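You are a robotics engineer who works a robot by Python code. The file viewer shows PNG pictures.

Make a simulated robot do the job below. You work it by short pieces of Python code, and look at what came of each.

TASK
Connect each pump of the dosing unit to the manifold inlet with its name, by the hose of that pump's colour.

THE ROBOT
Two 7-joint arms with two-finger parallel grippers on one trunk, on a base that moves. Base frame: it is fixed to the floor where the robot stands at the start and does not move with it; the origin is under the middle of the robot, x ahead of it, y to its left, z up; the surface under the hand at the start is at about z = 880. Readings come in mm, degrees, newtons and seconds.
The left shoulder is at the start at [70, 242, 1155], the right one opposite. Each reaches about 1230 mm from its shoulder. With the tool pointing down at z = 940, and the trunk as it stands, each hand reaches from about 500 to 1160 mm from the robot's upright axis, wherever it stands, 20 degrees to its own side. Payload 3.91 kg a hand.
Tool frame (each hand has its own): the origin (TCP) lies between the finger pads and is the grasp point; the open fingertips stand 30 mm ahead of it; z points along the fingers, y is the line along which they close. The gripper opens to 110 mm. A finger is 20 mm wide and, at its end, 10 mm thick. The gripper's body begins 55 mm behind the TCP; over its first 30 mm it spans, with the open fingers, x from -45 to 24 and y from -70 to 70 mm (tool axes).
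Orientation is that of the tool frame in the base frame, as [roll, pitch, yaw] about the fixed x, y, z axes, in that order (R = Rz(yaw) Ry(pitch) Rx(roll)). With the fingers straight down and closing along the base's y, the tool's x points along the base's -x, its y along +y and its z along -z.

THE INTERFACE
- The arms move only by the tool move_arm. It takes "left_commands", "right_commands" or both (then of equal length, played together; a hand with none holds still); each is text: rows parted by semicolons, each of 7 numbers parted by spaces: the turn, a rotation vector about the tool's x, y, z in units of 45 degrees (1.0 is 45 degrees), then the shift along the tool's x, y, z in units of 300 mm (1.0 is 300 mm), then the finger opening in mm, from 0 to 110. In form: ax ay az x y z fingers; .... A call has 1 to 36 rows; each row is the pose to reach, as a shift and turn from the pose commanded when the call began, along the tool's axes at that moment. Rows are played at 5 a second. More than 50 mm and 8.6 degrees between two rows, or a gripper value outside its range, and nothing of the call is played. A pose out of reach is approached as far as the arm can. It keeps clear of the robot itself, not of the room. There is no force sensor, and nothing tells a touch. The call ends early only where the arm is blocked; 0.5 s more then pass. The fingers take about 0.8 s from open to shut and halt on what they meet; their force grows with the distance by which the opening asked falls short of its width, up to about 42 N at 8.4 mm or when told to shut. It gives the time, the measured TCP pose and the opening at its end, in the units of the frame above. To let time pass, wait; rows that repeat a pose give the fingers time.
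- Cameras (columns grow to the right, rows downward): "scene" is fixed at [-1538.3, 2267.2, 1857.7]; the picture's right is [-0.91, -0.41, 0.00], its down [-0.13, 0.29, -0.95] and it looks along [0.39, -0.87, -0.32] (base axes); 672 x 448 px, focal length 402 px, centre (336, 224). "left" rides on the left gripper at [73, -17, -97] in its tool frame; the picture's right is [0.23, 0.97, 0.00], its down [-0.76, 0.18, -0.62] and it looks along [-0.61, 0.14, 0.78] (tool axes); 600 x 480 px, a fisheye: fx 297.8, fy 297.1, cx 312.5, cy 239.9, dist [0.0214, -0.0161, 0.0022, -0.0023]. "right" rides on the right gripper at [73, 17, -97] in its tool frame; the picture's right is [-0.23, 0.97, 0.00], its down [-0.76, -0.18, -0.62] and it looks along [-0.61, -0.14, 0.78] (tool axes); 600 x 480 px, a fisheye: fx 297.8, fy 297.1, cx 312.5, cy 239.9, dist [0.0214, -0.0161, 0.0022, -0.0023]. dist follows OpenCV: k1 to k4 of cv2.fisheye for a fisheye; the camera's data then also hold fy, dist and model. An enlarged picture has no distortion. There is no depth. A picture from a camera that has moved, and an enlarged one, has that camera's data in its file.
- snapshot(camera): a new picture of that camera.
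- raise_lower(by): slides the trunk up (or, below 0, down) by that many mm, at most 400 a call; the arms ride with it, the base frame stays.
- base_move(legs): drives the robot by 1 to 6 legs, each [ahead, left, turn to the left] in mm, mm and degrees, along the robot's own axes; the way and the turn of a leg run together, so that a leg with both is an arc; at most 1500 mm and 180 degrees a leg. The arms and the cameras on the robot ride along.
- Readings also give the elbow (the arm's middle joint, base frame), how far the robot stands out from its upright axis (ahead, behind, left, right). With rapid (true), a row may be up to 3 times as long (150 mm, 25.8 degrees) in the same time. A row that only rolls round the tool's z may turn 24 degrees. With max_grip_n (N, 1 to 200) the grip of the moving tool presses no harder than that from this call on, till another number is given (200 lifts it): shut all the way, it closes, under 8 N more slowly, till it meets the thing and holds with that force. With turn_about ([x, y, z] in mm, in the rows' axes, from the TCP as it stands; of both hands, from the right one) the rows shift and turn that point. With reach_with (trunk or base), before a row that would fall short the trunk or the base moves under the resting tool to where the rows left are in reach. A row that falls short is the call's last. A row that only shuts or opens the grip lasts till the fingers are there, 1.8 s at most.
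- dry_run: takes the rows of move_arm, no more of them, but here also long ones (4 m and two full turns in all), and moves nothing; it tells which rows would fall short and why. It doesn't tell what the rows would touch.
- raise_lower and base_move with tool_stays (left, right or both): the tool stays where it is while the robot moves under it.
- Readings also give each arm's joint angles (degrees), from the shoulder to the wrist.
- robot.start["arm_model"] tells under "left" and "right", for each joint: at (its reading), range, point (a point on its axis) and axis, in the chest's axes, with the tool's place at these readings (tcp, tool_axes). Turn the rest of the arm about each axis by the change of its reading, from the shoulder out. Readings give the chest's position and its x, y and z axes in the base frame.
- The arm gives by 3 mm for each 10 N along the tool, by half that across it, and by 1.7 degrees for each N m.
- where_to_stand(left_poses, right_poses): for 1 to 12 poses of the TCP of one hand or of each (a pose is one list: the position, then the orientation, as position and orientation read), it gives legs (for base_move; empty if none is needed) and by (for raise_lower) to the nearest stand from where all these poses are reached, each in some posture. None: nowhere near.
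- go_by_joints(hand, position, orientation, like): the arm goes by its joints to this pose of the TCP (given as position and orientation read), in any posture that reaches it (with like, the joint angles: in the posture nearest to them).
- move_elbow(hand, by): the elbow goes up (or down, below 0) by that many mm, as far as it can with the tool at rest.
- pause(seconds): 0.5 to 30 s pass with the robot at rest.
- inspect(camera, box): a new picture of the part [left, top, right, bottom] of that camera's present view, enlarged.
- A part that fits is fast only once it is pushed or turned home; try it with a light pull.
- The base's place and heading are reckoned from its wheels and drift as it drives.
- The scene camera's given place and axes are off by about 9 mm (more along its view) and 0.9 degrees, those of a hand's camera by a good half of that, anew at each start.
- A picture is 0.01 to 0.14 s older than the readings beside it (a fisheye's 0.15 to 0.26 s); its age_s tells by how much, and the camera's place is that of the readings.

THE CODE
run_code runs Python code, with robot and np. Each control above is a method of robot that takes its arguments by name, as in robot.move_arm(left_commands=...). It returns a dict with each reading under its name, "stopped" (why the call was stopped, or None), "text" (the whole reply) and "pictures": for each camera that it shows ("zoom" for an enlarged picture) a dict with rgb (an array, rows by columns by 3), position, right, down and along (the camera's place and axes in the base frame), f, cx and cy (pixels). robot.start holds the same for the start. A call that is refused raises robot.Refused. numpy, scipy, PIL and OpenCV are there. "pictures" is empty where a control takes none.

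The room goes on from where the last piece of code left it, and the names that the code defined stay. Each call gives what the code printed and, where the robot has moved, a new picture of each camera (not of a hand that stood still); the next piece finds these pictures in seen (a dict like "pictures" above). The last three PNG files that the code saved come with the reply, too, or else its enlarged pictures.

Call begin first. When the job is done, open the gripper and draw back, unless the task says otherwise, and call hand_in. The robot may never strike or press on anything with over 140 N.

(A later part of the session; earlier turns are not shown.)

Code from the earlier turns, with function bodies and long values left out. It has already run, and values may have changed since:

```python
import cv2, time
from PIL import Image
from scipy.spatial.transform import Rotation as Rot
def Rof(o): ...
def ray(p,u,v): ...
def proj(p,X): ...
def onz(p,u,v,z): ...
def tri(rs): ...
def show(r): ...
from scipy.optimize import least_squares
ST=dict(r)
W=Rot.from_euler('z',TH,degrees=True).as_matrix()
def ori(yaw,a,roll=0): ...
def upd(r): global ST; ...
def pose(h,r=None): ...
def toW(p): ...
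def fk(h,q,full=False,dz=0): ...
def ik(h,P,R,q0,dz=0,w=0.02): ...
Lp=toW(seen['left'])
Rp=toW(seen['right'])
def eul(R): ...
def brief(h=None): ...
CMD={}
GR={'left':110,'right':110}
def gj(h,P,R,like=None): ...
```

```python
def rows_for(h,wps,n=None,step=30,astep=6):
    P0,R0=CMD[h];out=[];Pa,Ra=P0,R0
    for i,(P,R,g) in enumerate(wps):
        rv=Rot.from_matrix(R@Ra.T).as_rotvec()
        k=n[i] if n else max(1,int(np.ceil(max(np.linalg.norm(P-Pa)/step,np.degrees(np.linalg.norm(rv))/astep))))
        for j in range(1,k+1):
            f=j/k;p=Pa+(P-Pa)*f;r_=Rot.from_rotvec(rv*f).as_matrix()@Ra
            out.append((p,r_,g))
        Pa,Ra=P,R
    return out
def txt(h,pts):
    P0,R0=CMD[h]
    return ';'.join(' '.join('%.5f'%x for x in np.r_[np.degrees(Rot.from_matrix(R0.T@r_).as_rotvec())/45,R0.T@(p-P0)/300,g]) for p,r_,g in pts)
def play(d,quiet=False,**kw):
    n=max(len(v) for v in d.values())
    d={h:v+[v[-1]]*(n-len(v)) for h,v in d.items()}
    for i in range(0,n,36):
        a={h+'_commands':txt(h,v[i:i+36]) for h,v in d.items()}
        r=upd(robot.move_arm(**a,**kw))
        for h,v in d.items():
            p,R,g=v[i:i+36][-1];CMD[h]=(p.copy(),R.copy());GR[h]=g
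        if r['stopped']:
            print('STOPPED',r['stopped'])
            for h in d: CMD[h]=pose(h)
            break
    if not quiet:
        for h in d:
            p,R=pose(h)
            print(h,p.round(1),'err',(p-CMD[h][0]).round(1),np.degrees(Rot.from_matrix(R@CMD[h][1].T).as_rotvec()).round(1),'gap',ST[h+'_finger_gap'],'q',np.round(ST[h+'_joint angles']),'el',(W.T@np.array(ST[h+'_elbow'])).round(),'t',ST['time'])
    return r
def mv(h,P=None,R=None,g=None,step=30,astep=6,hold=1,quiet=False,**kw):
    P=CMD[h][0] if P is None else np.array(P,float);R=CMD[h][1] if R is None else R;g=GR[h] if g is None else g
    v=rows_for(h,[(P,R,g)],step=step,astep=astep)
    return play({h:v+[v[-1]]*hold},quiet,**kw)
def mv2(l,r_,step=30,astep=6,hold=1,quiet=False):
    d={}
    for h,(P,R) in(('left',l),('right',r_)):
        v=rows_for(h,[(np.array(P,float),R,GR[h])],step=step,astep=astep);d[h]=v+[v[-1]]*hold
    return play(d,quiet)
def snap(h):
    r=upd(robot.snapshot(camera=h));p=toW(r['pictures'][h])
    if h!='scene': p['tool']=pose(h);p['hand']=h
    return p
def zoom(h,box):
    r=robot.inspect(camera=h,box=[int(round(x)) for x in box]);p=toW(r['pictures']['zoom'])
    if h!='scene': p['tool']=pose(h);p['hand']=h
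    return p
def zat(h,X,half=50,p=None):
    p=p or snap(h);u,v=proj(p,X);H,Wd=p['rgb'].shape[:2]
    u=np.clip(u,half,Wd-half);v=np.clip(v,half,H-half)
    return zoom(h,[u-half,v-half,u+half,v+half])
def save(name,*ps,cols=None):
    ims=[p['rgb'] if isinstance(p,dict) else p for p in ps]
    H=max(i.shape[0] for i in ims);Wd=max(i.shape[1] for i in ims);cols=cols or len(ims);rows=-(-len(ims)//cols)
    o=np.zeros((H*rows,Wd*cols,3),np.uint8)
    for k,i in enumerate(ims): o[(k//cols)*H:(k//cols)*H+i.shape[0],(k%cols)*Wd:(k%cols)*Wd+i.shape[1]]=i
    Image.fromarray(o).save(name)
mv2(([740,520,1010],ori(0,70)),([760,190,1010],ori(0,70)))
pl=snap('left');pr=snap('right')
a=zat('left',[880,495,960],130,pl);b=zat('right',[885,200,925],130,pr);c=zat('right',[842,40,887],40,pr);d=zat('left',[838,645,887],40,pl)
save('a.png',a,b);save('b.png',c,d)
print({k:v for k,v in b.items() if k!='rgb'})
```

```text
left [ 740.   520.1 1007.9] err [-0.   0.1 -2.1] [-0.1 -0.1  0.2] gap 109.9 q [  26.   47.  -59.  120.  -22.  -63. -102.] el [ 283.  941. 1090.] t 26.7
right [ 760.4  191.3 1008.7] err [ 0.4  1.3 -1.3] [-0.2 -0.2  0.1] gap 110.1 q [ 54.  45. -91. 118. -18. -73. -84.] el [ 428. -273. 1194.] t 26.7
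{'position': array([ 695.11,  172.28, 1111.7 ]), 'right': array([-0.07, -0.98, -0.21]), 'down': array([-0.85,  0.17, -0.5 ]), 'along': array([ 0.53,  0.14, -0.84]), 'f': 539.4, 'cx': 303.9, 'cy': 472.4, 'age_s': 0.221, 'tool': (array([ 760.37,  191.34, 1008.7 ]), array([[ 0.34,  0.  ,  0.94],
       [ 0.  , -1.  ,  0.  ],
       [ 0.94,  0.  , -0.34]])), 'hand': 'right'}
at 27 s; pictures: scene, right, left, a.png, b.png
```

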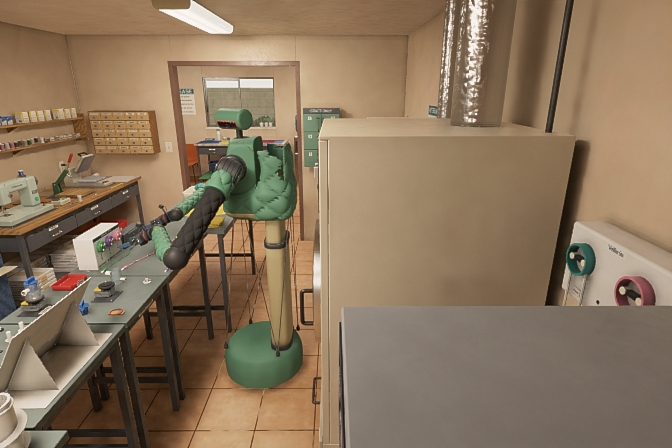

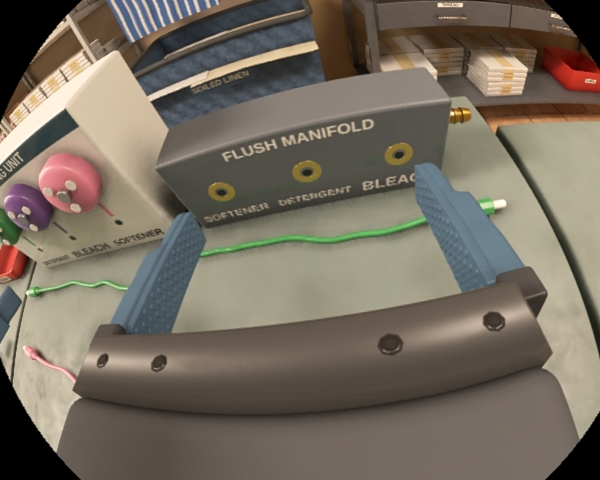

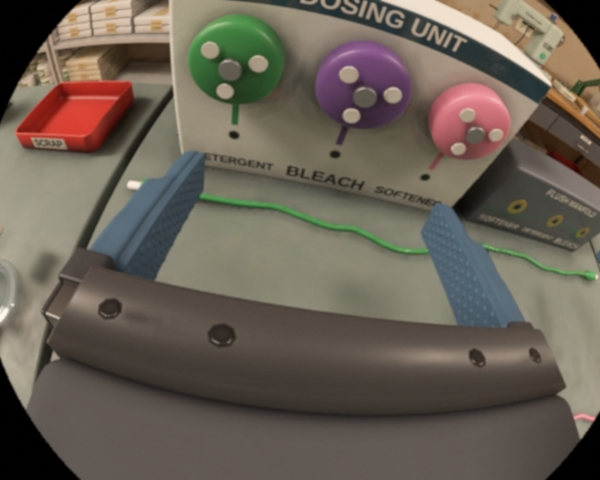

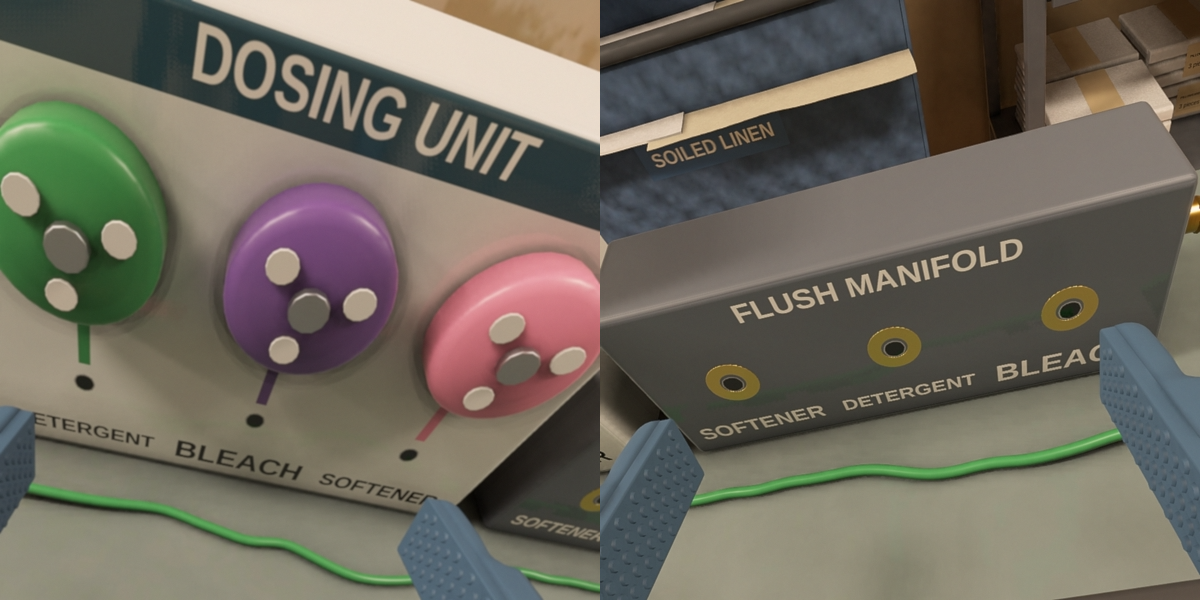

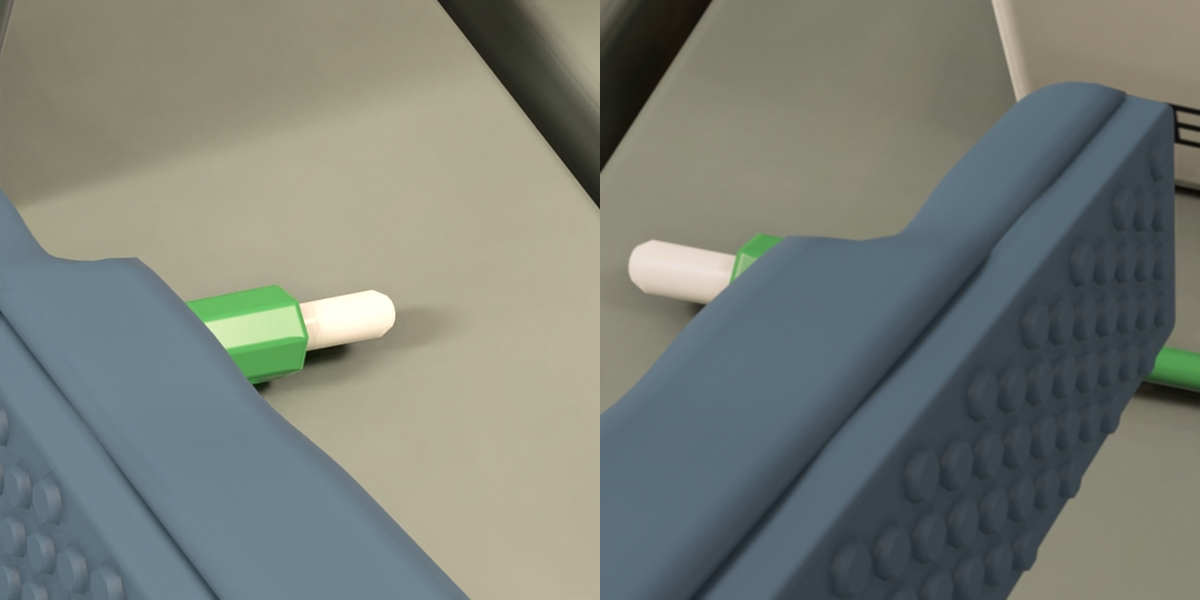

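```python
SK={}
for n,ur,ul in(('mK',(221,191),(517,207)),('mG',(306,171),(556,221)),('mP',(399,154),(582,233)),('dG',(38,249),(234,135)),('dP',(72,238),(335,154)),('dK',(118,222),(425,177))):
    X,e=tri([ray(pr,*ur),ray(pl,*ul)]);SK[n]=X;print(n,X,np.round(e,1))
zs=[zat('right',SK[n],25,pr) for n in('mK','mG','mP')]+[zat('left',SK[n],25,pl) for n in('dG','dP','dK')]
save('a.png',*[cv2.resize(z['rgb'],(400,400),interpolation=cv2.INTER_AREA) for z in zs],cols=3)
print([ (z['f'],z['cx'],z['cy']) for z in zs])
```

```text
mK [871.65 279.02 940.37] [1.8 1.8]
mG [870.14 201.45 943.25] [2.3 2.3]
mP [871.4 124.1 941.6] [2. 2.]
dG [866.7  585.56 941.77] [1.5 1.5]
dP [869.23 496.74 939.24] [2.7 2.7]
dK [870.23 407.44 939.67] [2.5 2.5]
[(2238.2, 1033.3, 706.8), (2238.2, 358.8, 856.8), (2238.2, -390.2, 1010.8), (2238.2, 938.8, 1137.3), (2238.2, 129.3, 947.8), (2238.2, -601.7, 788.3)]
at 27 s; pictures: a.png
```

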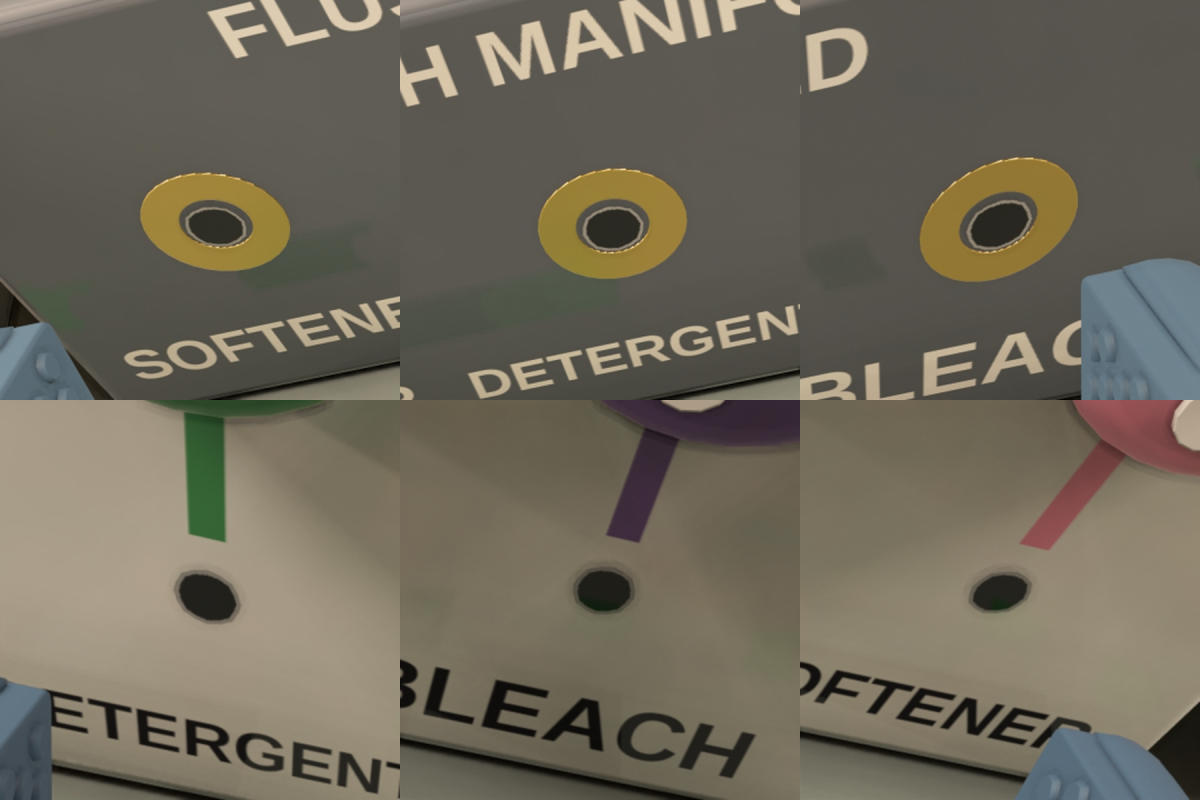

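```python
upd(robot.move_elbow(hand='left',by=170));upd(robot.move_elbow(hand='right',by=70));brief()
def hole(z,X,dbg=None):
    g=cv2.GaussianBlur(z['rgb'],(0,0),1.2).astype(float).max(2)
    u,v=proj(z,X);d=np.linalg.norm(X-z['position']);rad=4.5*z['f']/d
    yy,xx=np.mgrid[:g.shape[0],:g.shape[1]]
    near=np.hypot(xx-u,yy-v)<3.2*rad
    if near.sum()<50: return None
    lo=np.percentile(g[near],2);bg=np.median(g[near])
    th=lo+min(0.45*(bg-lo),28)
    nlab,lab,st,ce=cv2.connectedComponentsWithStats((g<th).astype(np.uint8))
    best=None
    for i in range(1,nlab):
        A=st[i,4]
        if A<0.2*np.pi*rad**2 or A>2.0*np.pi*rad**2: continue
        c=max(cv2.findContours((lab==i).astype(np.uint8),cv2.RETR_EXTERNAL,cv2.CHAIN_APPROX_NONE)[0],key=len)
        if len(c)<8: continue
        e=cv2.fitEllipse(c);fill=A/(np.pi*e[1][0]*e[1][1]/4)
        dd=np.hypot(e[0][0]-u,e[0][1]-v)
        if 0.93<fill<1.15 and dd<2.5*rad and(best is None or dd<best[0]): best=(dd,e)
    if best is None: return None
    return best[1]
OBS=[];DBG=[]
def collect(h,names):
    p=snap(h);got=[]
    for n in names:
        u,v=proj(p,SK[n]);d=SK[n]-p['position']
        if not(40<u<560 and 25<v<310) or d[0]/np.linalg.norm(d)<0.4: continue
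        z=zat(h,SK[n],25,p);e=hole(z,SK[n])
        if e is None: continue
        im=z['rgb'].copy();cv2.ellipse(im,e,(255,0,0),2);DBG.append(cv2.resize(im[150:450,150:450],(120,120),interpolation=cv2.INTER_AREA))
        OBS.append(dict(h=h,n=n,z={k:v for k,v in z.items() if k!='rgb'},uv=(e[0][0]+.5,e[0][1]+.5),e=e,t=ST['time']));got.append(n)
    print(h,got)
AL=list(SK)
collect('left',AL);collect('right',AL)
views=[(([770,640,1000],ori(-35,70)),([770,230,1000],ori(35,65))),
       (([770,600,985],ori(0,62)),([790,200,1000],ori(0,55))),
       (([760,520,1000],ori(20,70,15)),([770,130,1000],ori(30,70,-20))),
       (([720,560,1030],ori(-10,80,-25)),([740,170,1030],ori(-25,75,25)))]
for l,r_ in views:
    mv2(l,r_,hold=3);collect('left',AL);collect('right',AL)
save('a.png',*DBG,cols=10)
```

```text
left [ 740.5  520.  1007.8] z [ 0.94  0.   -0.34] y [ 0. -1.  0.] gap 109.9 q [61.4, 51.1, -101.3, 120.6, -18.8, -72.1, -76.6] el [ 413.  967. 1254.]
right [ 761.2  191.4 1008.5] z [ 0.94 -0.   -0.34] y [ 0. -1.  0.] gap 110.1 q [65.7, 44.2, -105.1, 117.7, -15.7, -76.1, -75.0] el [ 473. -268. 1259.]
t 30.3 stopped None
left ['mK', 'mG', 'dG', 'dP', 'dK']
right ['mK', 'mG', 'mP', 'dP', 'dK']
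left [768.4 639.  998.8] err [-1.6 -1.  -1.2] [-0.2  0.1 -0.1] gap 109.9 q [ 58.  67. -94. 110. -49. -15. -60.] el [ 300. 1053. 1308.] t 33.1
right [ 770.3  229.9 1000.1] err [ 0.3 -0.1  0.1] [ 0.1 -0.1 -0.3] gap 110.1 q [  73.   48. -111.  114.  -18.  -36.  -81.] el [ 467. -294. 1309.] t 33.1
left ['dG', 'dP', 'dK']
right ['mK', 'mP', 'dK']
left [770.7 599.8 984.8] err [ 0.7 -0.2 -0.2] [-0.1  0.3 -0.2] gap 109.9 q [  68.   56. -107.  116.  -10.  -60.  -76.] el [ 395.  999. 1305.] t 35.4
right [791.2 199.1 999.1] err [ 1.2 -0.9 -0.9] [-0.1  0.2 -0.1] gap 110.1 q [  74.   42. -109.  114.    6.  -70.  -78.] el [ 508. -248. 1303.] t 35.4
left ['dG', 'dP', 'dK']
right ['mK', 'mG', 'mP']
left [ 760.3  521.8 1000.4] err [0.3 1.8 0.4] [ 0.1  0.1 -0.1] gap 109.9 q [  67.   41. -106.  114.   -7.  -98.  -82.] el [ 485.  898. 1256.] t 38.2
right [770.3 130.6 999.9] err [ 0.3  0.6 -0.1] [ 0.3  0.2 -0.3] gap 110.1 q [  76.   54. -118.  116.  -31.  -46.  -86.] el [ 434. -330. 1335.] t 38.2
left ['dG', 'dP', 'dK']
right ['mK', 'mG', 'mP']
left [ 719.5  559.6 1029.3] err [-0.5 -0.4 -0.7] [ 0.2  0.1 -0.1] gap 109.9 q [  61.   60. -104.  122.  -40.  -56.  -43.] el [ 353. 1022. 1283.] t 42.0
right [ 741.7  170.8 1030.6] err [1.7 0.8 0.6] [-0.  -0.  -0.1] gap 110.1 q [ 56.  42. -95. 118. -21. -97. -51.] el [ 454. -249. 1197.] t 42.0
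left ['mK', 'mG', 'dG', 'dP', 'dK']
right ['mK', 'mG', 'mP']
at 42 s; pictures: scene, right, left, a.png
```

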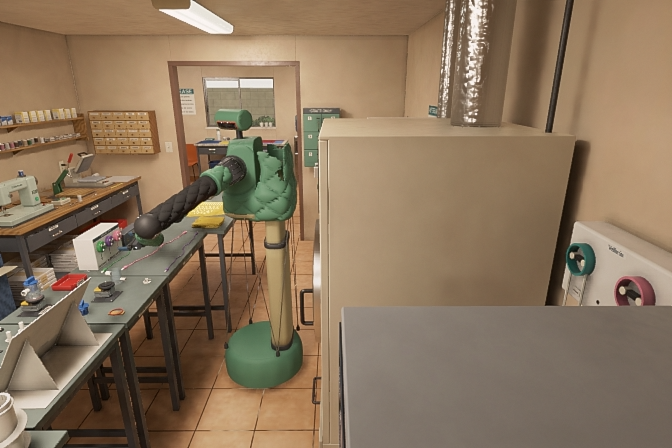

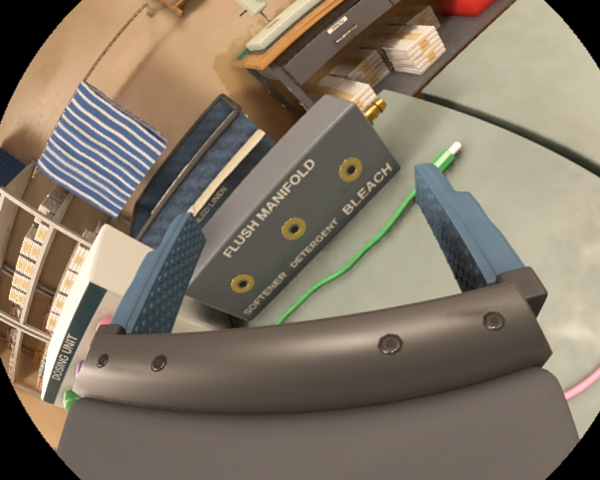

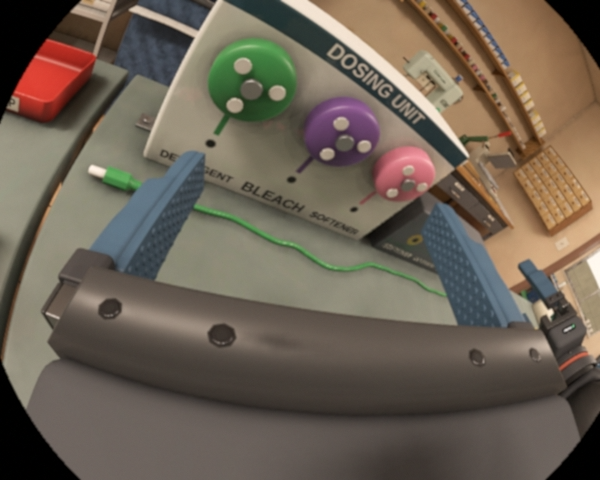

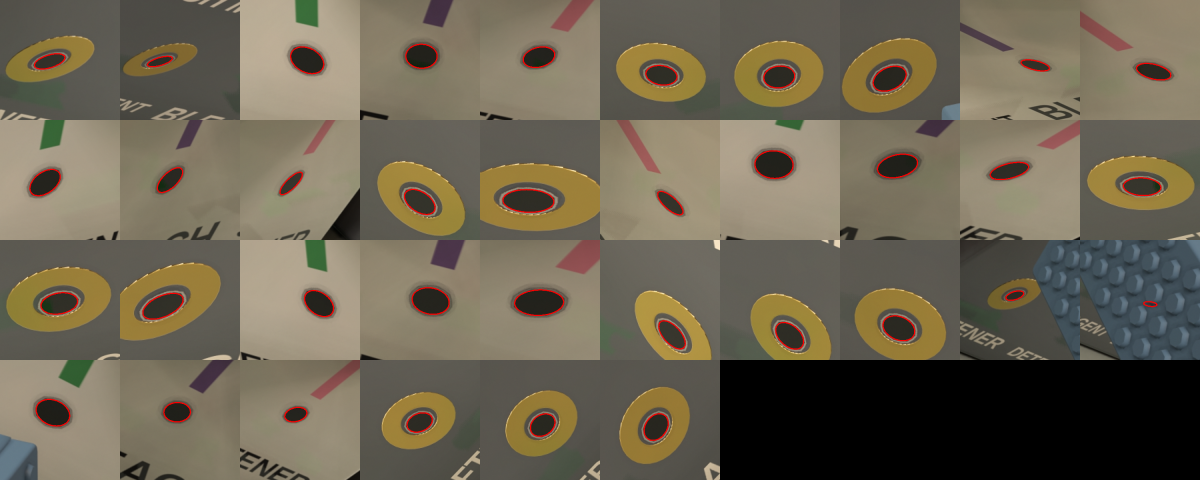

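```python
bad=OBS.pop(29);print(bad['h'],bad['n'])
CAL={'left':np.zeros(6),'right':np.zeros(6)}
def corr(p,c=None,dv=None):
    if 'hand' not in p: return p
    c=CAL[p['hand']] if c is None else c
    P,R=p['tool'];q=dict(p)
    D=R@Rot.from_rotvec(np.radians(c[3:])).as_matrix()@R.T
    pos=p['position']+R@c[:3]
    if dv is not None:
        E=Rot.from_rotvec(np.radians(dv[3:])).as_matrix();pos=P+E@(pos-P)+dv[:3];D=E@D
    q['position']=pos
    for k in('right','down','along'): q[k]=D@p[k]
    return q
def BA(sp=0.5,sr=0.1,verbose=True):
    names=list(SK);keys=sorted({(o['h'],o['t']) for o in OBS})
    x0=np.r_[CAL['left'],CAL['right'],np.concatenate([SK[n] for n in names]),np.zeros(6*len(keys))]
    k0=12+3*len(names)
    def res(x,raw=False):
        out=[]
        for o in OBS:
            c=x[:6] if o['h']=='left' else x[6:12];i=names.index(o['n']);X=x[12+3*i:15+3*i];j=keys.index((o['h'],o['t']))
            q=corr(o['z'],c,x[k0+6*j:k0+6+6*j]);oo,d=ray(q,*o['uv']);e=np.cross(X-oo,d);out.append(e)
        if raw: return np.linalg.norm(out,axis=1)
        dv=x[k0:].reshape(-1,6)
        return np.r_[np.concatenate(out)/0.15,(dv/[sp,sp,sp,sr,sr,sr]).ravel(),(x[:12].reshape(2,6)/[4,4,4,.5,.5,.5]).ravel()]
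    o=least_squares(res,x0,loss='soft_l1');x=o.x
    cov=np.linalg.inv(o.jac.T@o.jac);sd=np.sqrt(np.diag(cov))
    CAL['left']=x[:6];CAL['right']=x[6:12]
    for i,n in enumerate(names): SK[n]=x[12+3*i:15+3*i]; print(n,SK[n],sd[12+3*i:15+3*i])
    print('L',x[:6],sd[:6]);print('R',x[6:12],sd[6:12])
    if verbose:
        print(res(x,True))
        for j,k in enumerate(keys): print(k,x[k0+6*j:k0+6+6*j])
BA()
for o in OBS[:8]:
    q=corr(o['z']);(cx,cy),(A,B),an=o['e'];pts=cv2.ellipse2Poly((int(cx*10),int(cy*10)),(int(A*5),int(B*5)),int(an),0,360,20)/10
    X=np.array([(lambda od:od[0]+od[1]*(SK[o['n']][0]-od[0][0])/od[1][0])(ray(q,*u)) for u in pts]);print(o['n'],np.ptp(X,axis=0))
```

```text
left mG
mK [878.39 277.99 932.2 ] [0.94 0.73 1.13]
mG [879.5  197.9  932.18] [1.16 0.63 1.3 ]
mP [880.65 117.98 932.09] [1.28 0.76 1.35]
dG [873.83 589.36 932.69] [0.86 0.94 1.23]
dP [875.15 498.9  932.53] [0.77 0.95 1.1 ]
dK [876.48 408.46 932.38] [0.77 0.9  1.03]
L [-4.5  -1.99  3.78  0.3  -0.19  0.05] [1.25 1.38 1.27 0.23 0.15 0.16]
R [-0.26  5.68  2.63  0.05  0.34 -0.13] [1.17 1.06 1.16 0.18 0.2  0.17]
[0.01 0.01 0.04 0.02 0.02 0.05 0.01 0.03 0.01 0.02 0.02 0.02 0.02 0.02
 0.01 0.01 0.02 0.02 0.03 0.02 0.03 0.02 0.04 0.03 0.02 0.01 0.02 0.02
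 0.02 0.04 0.04 0.02 0.02 0.03 0.01]
('left', 30.3) [ 0.45 -0.46  0.15 -0.01 -0.03 -0.02]
('left', 33.1) [ 0.02  0.19 -0.13  0.01  0.01  0.03]
('left', 35.4) [-0.71  0.15 -0.46  0.03  0.04 -0.04]
('left', 38.2) [ 0.26 -0.09  1.3  -0.01 -0.06  0.01]
('left', 42.0) [-0.03  0.01 -0.22 -0.01  0.02 -0.  ]
('right', 30.3) [ 0.23 -0.18 -0.09  0.   -0.   -0.01]
('right', 33.1) [-0.14  0.28  0.01  0.02  0.01  0.03]
('right', 35.4) [-0.45  0.35 -0.    0.02  0.02  0.01]
('right', 38.2) [ 0.22 -0.11  0.23  0.   -0.03 -0.02]
('right', 42.0) [-0.09 -0.19 -0.07 -0.02  0.01 -0.  ]
mK [0.   8.24 8.45]
mG [0.   7.57 8.24]
dG [0.   8.75 8.54]
dP [0.   8.85 8.81]
dK [0.   8.63 8.71]
mK [0.   8.79 8.23]
mG [0.   8.69 8.3 ]
mP [0.   8.48 8.43]
at 42 s; pictures: none, as the robot has not moved
```

```python
def mark(p,Xs,col=(255,0,0),r=3,im=None):
    im=p['rgb'].copy() if im is None else im;q=corr(p)
    for X in Xs:
        u,v=proj(q,X)
        if abs(u)<5000 and abs(v)<5000: cv2.circle(im,(int(round((u-.5)*16)),int(round((v-.5)*16))),r*16,col,1,cv2.LINE_AA,4)
    return im
def T(h,x): P,R=pose(h);return P+R@np.array(x,float)
def Ti(h,X): P,R=pose(h);return R.T@(np.array(X,float)-P)
def zc(h,X,half=30,p=None):
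    p=p or snap(h);u,v=proj(corr(p),X);H,Wd=p['rgb'].shape[:2]
    u=np.clip(u,half,Wd-half);v=np.clip(v,half,H-half)
    return zoom(h,[u-half,v-half,u+half,v+half])
GR['right']=14
mv2(([700,430,1010],ori(-70,80)),([700,250,1060],ori(0,50)),hold=4)
pl=snap('left');pr=snap('right')
g=ST['right_finger_gap']/2
pts=[T('right',[x,y,z]) for x in(-10,10) for y in(-g,g) for z in(30,0,-30)]
a=zc('left',T('right',[0,0,-40]),130,pl);b=zc('left',T('right',[0,0,10]),45,pl);c=zc('right',T('right',[0,0,20]),45,pr)
save('a.png',mark(a,pts),mark(b,pts),mark(c,pts))
```

```text
left [ 699.9  428.9 1010.7] err [-0.1 -1.1  0.7] [0.1 0.1 0.1] gap 109.9 q [  77.   52. -120.  110. -119.  -23.    3.] el [ 442.  975. 1336.] t 45.1
right [ 700.8  250.4 1060.2] err [0.8 0.4 0.2] [-0.   0.  -0.1] gap 14.4 q [ 69.  41. -98. 126.  13. -84. -85.] el [ 500. -243. 1272.] t 45.1
at 45 s; pictures: scene, right, left, a.png
```

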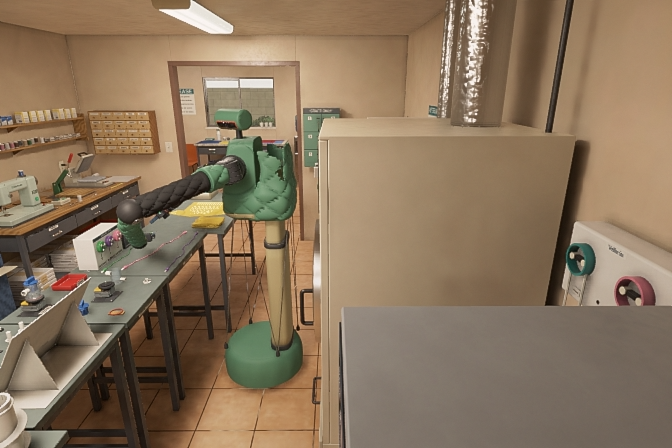

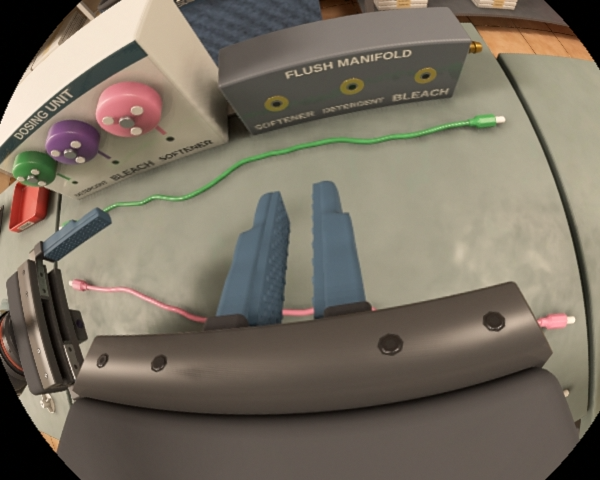

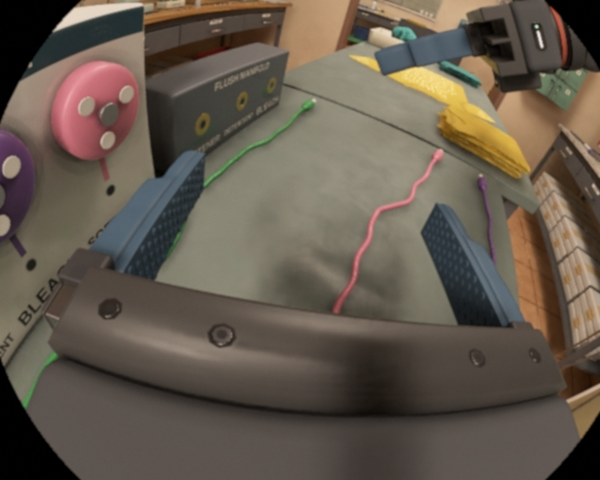

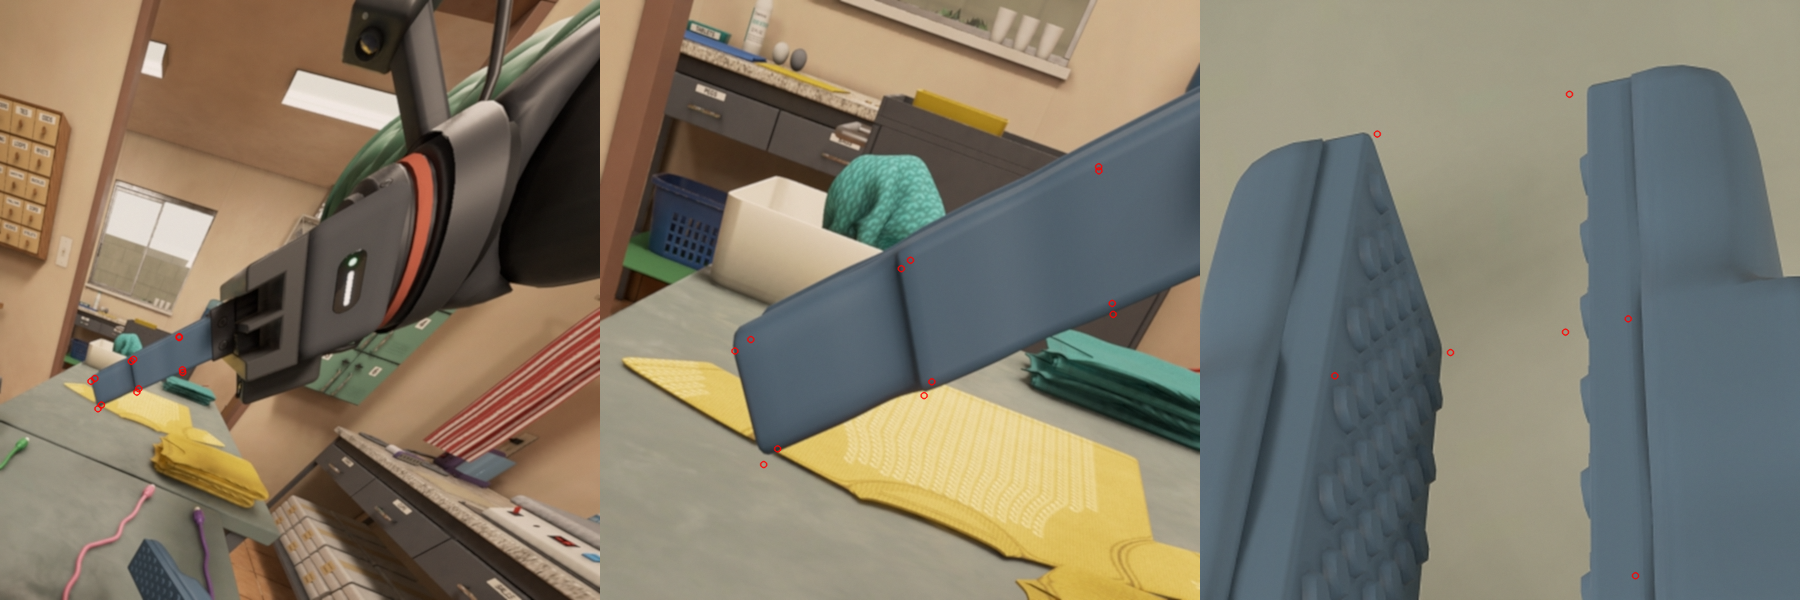

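```python
GR['right']=50;GR['left']=50
mv2(([760,600,1080],ori(-40,50)),([760,100,1060],ori(30,45)),hold=2)
pl=snap('left');pr=snap('right')
A1=zc('left',[838,645,885],35,pl);B1=zc('right',[850,40,885],35,pr)
mv2(([815,710,1000],ori(-90,42)),([830,-10,990],ori(90,35)),hold=3)
pl=snap('left');pr=snap('right')
A2=zc('left',[838,645,885],45,pl);B2=zc('right',[850,40,885],45,pr)
save('a.png',A1,A2);save('b.png',B1,B2)
```

```text
left [ 760.5  601.3 1082.5] err [0.5 1.3 2.5] [-0.1 -0.1  0. ] gap 50.2 q [  55.   67.  -75.  118. -126.   32.   20.] el [ 300. 1051. 1300.] t 48.0
right [ 757.9   97.6 1061.9] err [-2.1 -2.4  1.9] [ 0.2 -0.  -0.3] gap 50.5 q [  80.   61. -106.  120.   32.  -38. -122.] el [ 387. -374. 1372.] t 48.0
left [ 791.   662.9 1037.2] err [-24.  -47.1  37.2] [-3.4 -1.6 22.3] gap 50.2 q [ 60.  66. -80. 102. -72.  39. -51.] el [ 321. 1046. 1312.] t 50.3
right [ 788.2   53.9 1031.3] err [-41.8  63.9  41.3] [  5.3  -3.5 -35.8] gap 50.5 q [ 108.   51. -145.  109.   78.   -7. -171.] el [ 450. -321. 1518.] t 50.3
at 50 s; pictures: scene, right, left, a.png, b.png
```

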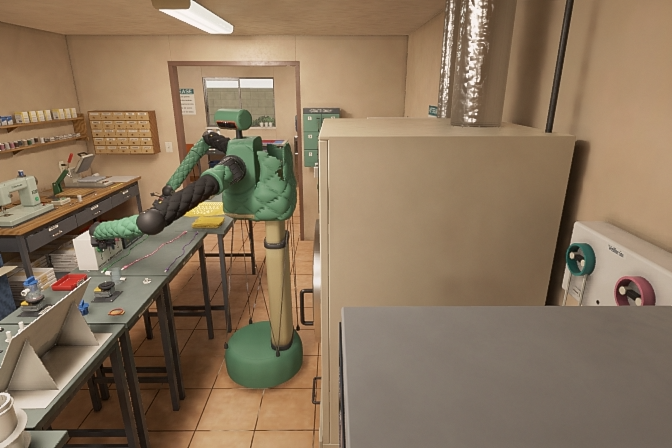

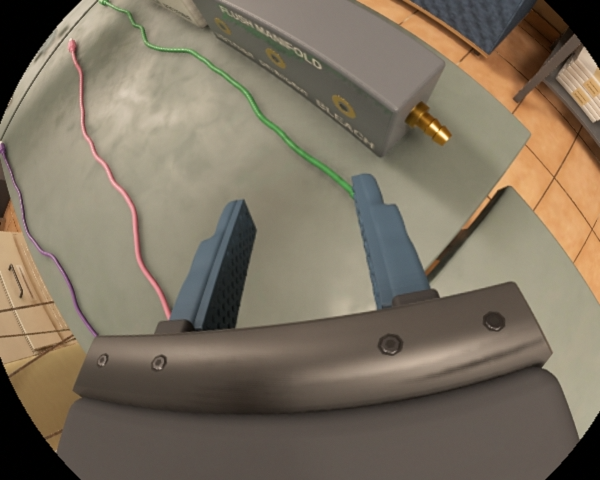

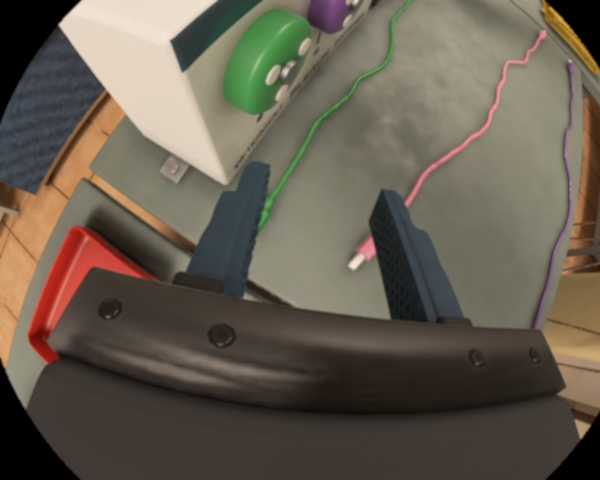

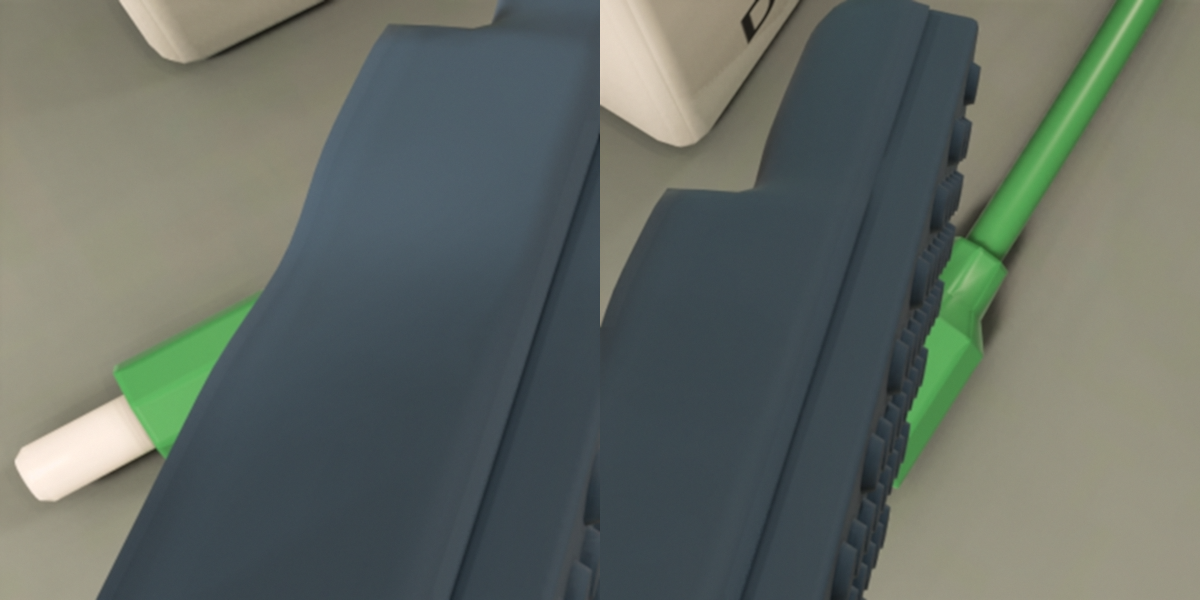

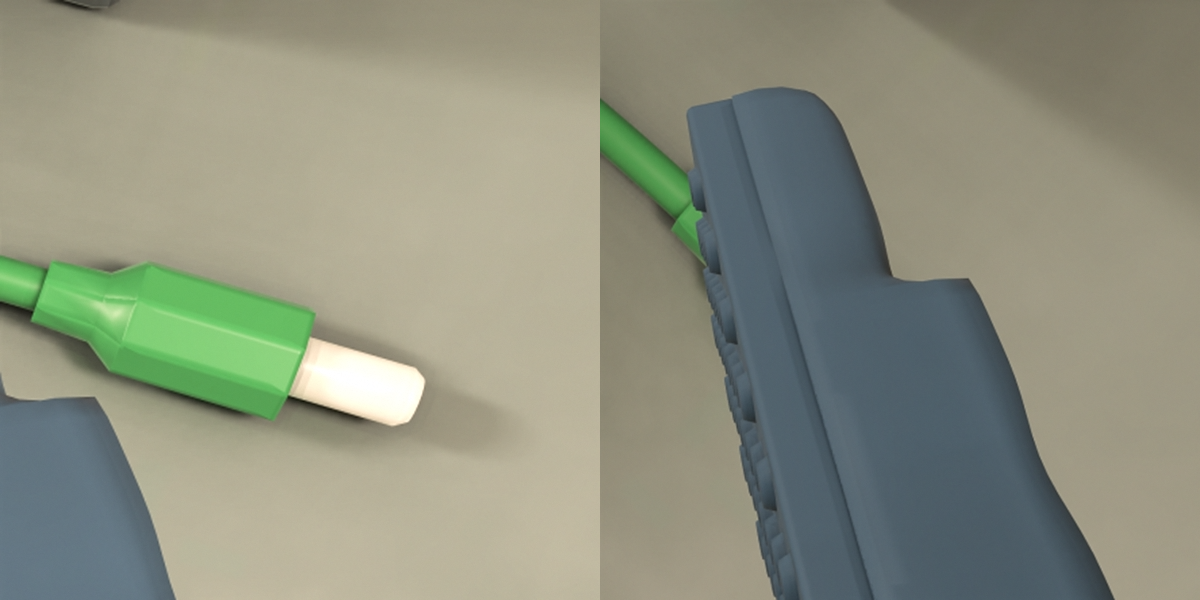

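```python
for h in CMD: CMD[h]=pose(h)
print({k:v for k,v in ST.items() if k not in('arm_model',)})
v=rows_for('right',[(np.array([830,-10,990.]),ori(90,35),50)])
d=robot.dry_run(right_commands=txt('right',v));print(d)
def scan(h,P,R,els=(-60,-80,-100,-120)):
    for e in els:
        for w in([0,-40,-90],[-100,40,0],[80,-40,-160],[-160,40,90]):
            q,er,el=ik(h,np.array(P,float),R,np.array([60,40,e,100]+w,float))
            if er<2: print(h,q.round(),el.round())
scan('right',[842,25,905],ori(90,30));scan('left',[838,660,905],ori(-90,42))
```

```text
{'stopped': None, 'text': 'time: 4.6\nleft_position: [36.1, 1155.0, 1350.4]\nleft_orientation: [180.0, -0.2, -155.1]\nleft_finger_gap: 109.9\nleft_joint angles: [106.1, -0.3, 60.3, 99.5, 67.7, 115.2, 71.5]\nleft_elbow: [305.8, 801.3, 1321.2]\nright_position: [486.1, 712.9, 1295.9]\nright_orientation: [180.0, -0.1, -155.1]\nright_finger_gap: 110.1\nright_joint angles: [101.0, 12.0, -66.6, 88.6, 100.7, -115.4, 81.1]\nright_elbow: [561.5, 264.5, 1273.8]\ntrunk travel left (down, up): [-600.0, 340.0]\nrobot x, y, heading: [-108.1, 309.4, 25.0]\nstands out: [764.0, 270.0, 777.0, 409.0]\nchest position: [-100.1, 313.2, 1155.0]\nchest axes: [[0.9069, 0.4212, -0.0104], [-0.4212, 0.907, -0.001], [0.009, 0.0053, 0.9999]]', 'time': 50.3, 'left_position': [443.3, 932.0, 1037.2], 'left_orientation': [-178.7, -45.6, -44.0], 'left_finger_gap': 50.2, 'left_joint angles': [59.8, 65.5, -79.8, 101.6, -71.6, 39.1, -51.4], 'left_elbow': [-143.7, 1084.1, 1311.7], 'right_position': [694.2, 377.1, 1031.3], 'right_orientation': [177.8, -41.0, 80.1], 'right_finger_gap': 50.5, 'right_joint angles': [108.0, 50.7, -145.1, 108.9, 77.7, -6.6, -171.2], 'right_elbow': [542.7, -104.2, 1518.3], 'trunk travel left (down, up)': [-880.0, 60.0], 'robot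 x, y, heading': [-107.9, 309.0, 25.0], 'stands out': [808.0, 270.0, 807.0, 747.0], 'chest position': [-99.6, 313.8, 1433.9], 'chest axes': [[0.9071, 0.4208, -0.0087], [-0.4208, 0.9071, -0.0008], [0.0076, 0.0044, 1.0]], 'pictures': {}, "left joints allow a turn about the tool's z of": [120.0, -270.0], "right joints allow a turn about the tool's z of": [360.0, -10.0], 'taken': '', 'right hand out of reach, approached as far as the arm can': 'row 5 (row 5: joint 3, 7 at its end (1 is at the shoulder); short by 8.0 mm and 3.0 degrees)'}
{'stopped': None, 'text': 'right hand would fall short: row 1, 2, 3, 4, 5, 6, 7 (row 1: joint 3, 7 at its end (1 is at the shoulder); short by 11.0 mm and 5.0 degrees; another posture of the arm reaches the last pose; with reach_with the robot looks for a place from which the rows are in reach)', 'right hand would fall short': 'row 1, 2, 3, 4, 5, 6, 7 (row 1: joint 3, 7 at its end (1 is at the shoulder); short by 11.0 mm and 5.0 degrees; another posture of the arm reaches the last pose; with reach_with the robot looks for a place from which the rows are in reach)', 'pictures': {}}
right [  87.   44. -128.   81.  -45.   38.  -84.] [ 511. -268. 1389.]
right [ 49.  47. -67.  81. -87.  64. -69.] [ 409. -290. 1190.]
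right [  95.   37. -145.   81.  -22.   33.  -98.] [ 547. -224. 1443.]
right [ 42.  44. -54.  81. -94.  71. -69.] [ 390. -271. 1144.]
right [  91.   41. -136.   81.  -35.   35.  -89.] [ 528. -249. 1415.]
right [ 55.  48. -76.  81. -82.  60. -69.] [ 422. -297. 1220.]
right [  95.   37. -145.   81.  -22.   33.  -98.] [ 547. -224. 1443.]
right [  94.   38. -142.   81.  -27.   34.  -94.] [ 539. -234. 1433.]
right [ 60.  49. -85.  81. -77.  56. -70.] [ 436. -301. 1249.]
right [  95.   37. -145.   81.  -22.   33.  -98.] [ 547. -224. 1443.]
right [  95.   37. -145.   81.  -22.   33.  -98.] [ 547. -224. 1443.]
right [ 66.  49. -93.  81. -72.  53. -71.] [ 448. -301. 1275.]
right [  95.   37. -145.   81.  -22.   33.  -98.] [ 547. -224. 1443.]
left [  74.   49. -109.   76.  -41.   47.  -95.] [ 455.  957. 1320.]
left [ 42.  47. -56.  76. -77.  67. -81.] [ 375.  941. 1159.]
left [  92.   39. -145.   76.   -2.   41. -119.] [ 527.  896. 1423.]
left [  79.   48. -118.   76.  -33.   45.  -99.] [ 471.  949. 1345.]
left [ 47.  49. -65.  76. -71.  63. -82.] [ 387.  952. 1187.]
left [  92.   39. -145.   76.   -2.   41. -119.] [ 527.  896. 1423.]
left [  83.   46. -125.   76.  -26.   43. -104.] [ 485.  939. 1366.]
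left [ 52.  50. -73.  76. -66.  60. -84.] [ 398.  959. 1213.]
left [  92.   39. -145.   76.   -2.   41. -119.] [ 527.  896. 1423.]
left [  86.   45. -131.   76.  -19.   42. -108.] [ 497.  929. 1384.]
left [ 57.  50. -81.  76. -61.  57. -85.] [ 410.  963. 1238.]
left [  92.   39. -145.   76.   -2.   41. -119.] [ 527.  896. 1423.]
at 50 s; pictures: scene
```

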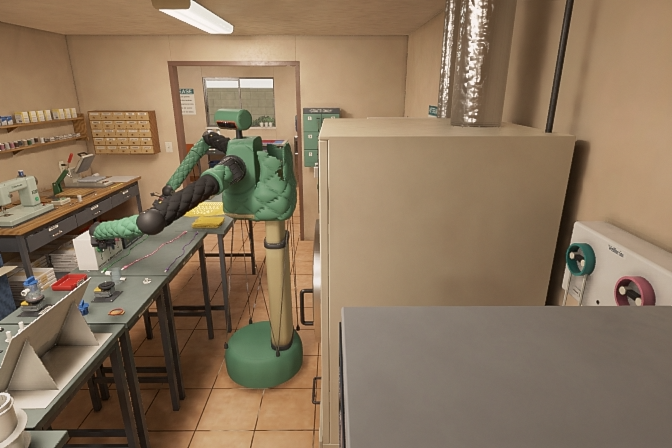

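```python
class Short(Exception): pass
def play(d,quiet=False,check=True,**kw):
    n=max(len(v) for v in d.values())
    d={h:v+[v[-1]]*(n-len(v)) for h,v in d.items()}
    for i in range(0,n,36):
        a={h+'_commands':txt(h,v[i:i+36]) for h,v in d.items()}
        if check:
            dr=robot.dry_run(**a)
            if any('short' in k for k in dr): raise Short(dr['text'])
        r=upd(robot.move_arm(**a,**kw))
        for h,v in d.items():
            p,R,g=v[i:i+36][-1];CMD[h]=(p.copy(),R.copy());GR[h]=g
        sh=[(k,r[k]) for k in r if 'out of reach' in k]
        if r['stopped'] or sh:
            for h in d: CMD[h]=pose(h)
            brief();raise Short(str((r['stopped'],sh)))
    if not quiet:
        for h in d:
            p,R=pose(h)
            print(h,p.round(1),'err',(p-CMD[h][0]).round(1),np.degrees(Rot.from_matrix(R@CMD[h][1].T).as_rotvec()).round(1),'gap',ST[h+'_finger_gap'],'q',np.round(ST[h+'_joint angles']),'el',(W.T@np.array(ST[h+'_elbow'])).round(),'t',ST['time'])
    return r
mv('right',[720,40,1130],ori(35,40))
gj('right',[760,-30,1130],ori(90,30),like=[66,55,-93,95,-72,53,-71])
GR['right']=80;GR['left']=80
mv2(([820,700,1000],ori(-90,42)),([830,0,990],ori(90,30)),hold=3)
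pl=snap('left');pr=snap('right')
A2=zc('left',[838,645,885],45,pl);B2=zc('right',[850,40,885],45,pr)
save('a.png',A2,B2)
```

```text
right [ 718.5   42.2 1130.3] err [-1.5  2.2  0.3] [-0.2 -0.  -0.2] gap 50.5 q [ 104.   67. -126.  126.   53.  -34. -138.] el [ 335. -403. 1468.] t 52.6
right [ 759.4  -30.8 1128.3] z [ 0.    0.5  -0.87] y [ 1. -0.  0.] gap 50.5 q [76.5, 67.4, -87.3, 104.7, -72.0, 64.4, -59.6] el [ 337. -400. 1378.]
t 56.8 stopped None
left [818.4 698.1 998.4] err [-1.6 -1.9 -1.6] [-0.2  0.  -0.3] gap 80.2 q [ 60.  59. -77.  87. -62.  61. -80.] el [ 365. 1014. 1278.] t 58.9
right [831.6   1.6 988.4] err [ 1.6  1.6 -1.6] [-0.1  0.1 -0.1] gap 80.4 q [ 70.  56. -90.  90. -73.  58. -66.] el [ 417. -342. 1311.] t 58.9
at 59 s; pictures: scene, right, left, a.png
```

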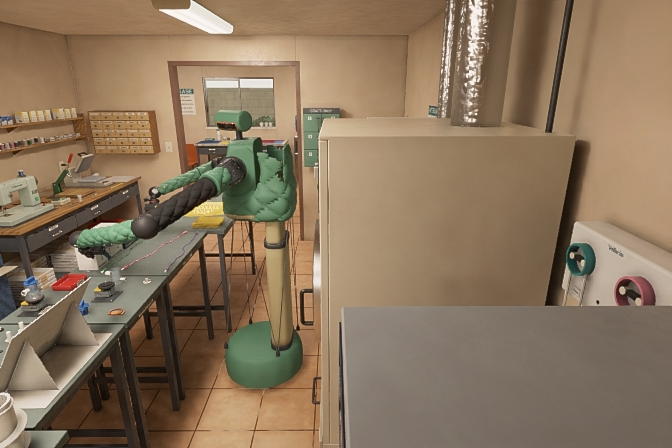

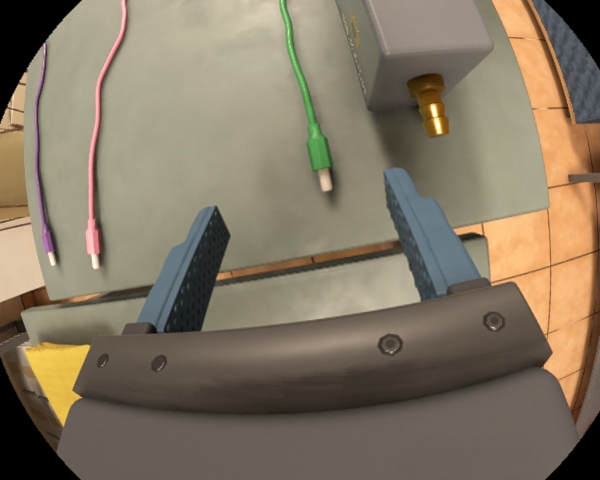

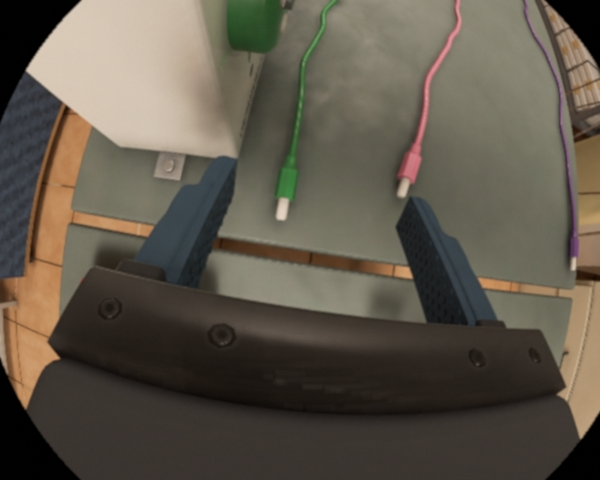

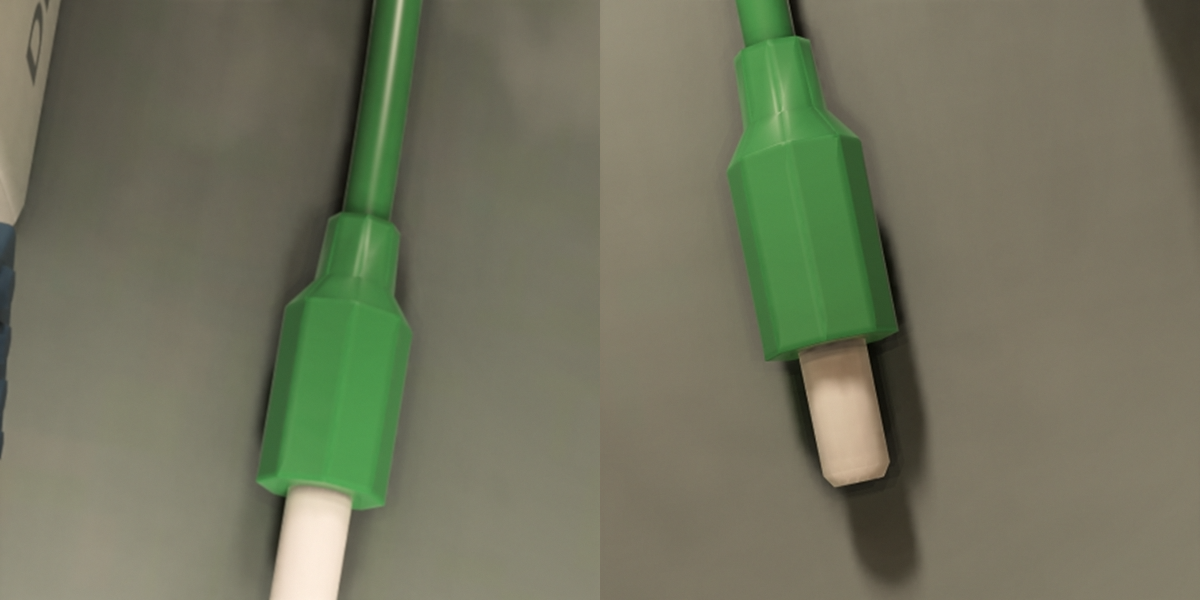

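```python
b1,b2=corr(B1),corr(B2)
F={}
for n,u1,u2 in(('tip',(415,398),(258,477)),('front',(297,366),(231,344)),('rear',(127,318),(195,158)),('relief',(42,293),(173,47))):
    X,e=tri([ray(b1,*u1),ray(b2,*u2)]);F[n]=X;print(n,X,np.round(e,2))
print([np.linalg.norm(F[k]-F['tip']) for k in F])
z0=F['front'][2]
print('body w',np.linalg.norm(onz(b2,166,361,z0)-onz(b2,299,330,z0)),'stem w',np.linalg.norm(onz(b2,210,405,z0)-onz(b2,276,392,z0)),'hose',np.linalg.norm(onz(b2,138,10,z0)-onz(b2,190,5,z0)))
a1,a2=corr(A1),corr(A2)
print(tri([ray(a1,137,416),ray(a2,321,494)]))
print(onz(a2,321,494,z0),onz(a2,348,316,z0),onz(a2,365,222,z0))
print('table corner',tri([ray(a1,186,63),ray(corr(pl),236,158)]))
```

```text
tip [842.24  21.55 892.57] [0.47 0.47]
front [841.9   36.92 892.3 ] [0.74 0.74]
rear [841.87  59.05 889.67] [0.36 0.36]
relief [841.62  71.05 890.74] [0.75 0.75]
[np.float64(0.0), np.float64(15.384559347276465), np.float64(37.616832986622605), np.float64(49.537584948612114)]
body w 15.841136710642159 stem w 7.83803262849619 hose 5.954658416619843
(array([832.48, 669.92, 897.33]), [0.4152855991936068, 0.4152855991937649])
[832.68 668.65 892.3 ] [833.29 646.25 892.3 ] [833.28 634.21 892.3 ]
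table corner (array([875.42, 643.19, 888.93]), [0.8754413719260252, 0.8754413719263049])
at 59 s; pictures: none, as the robot has not moved
```

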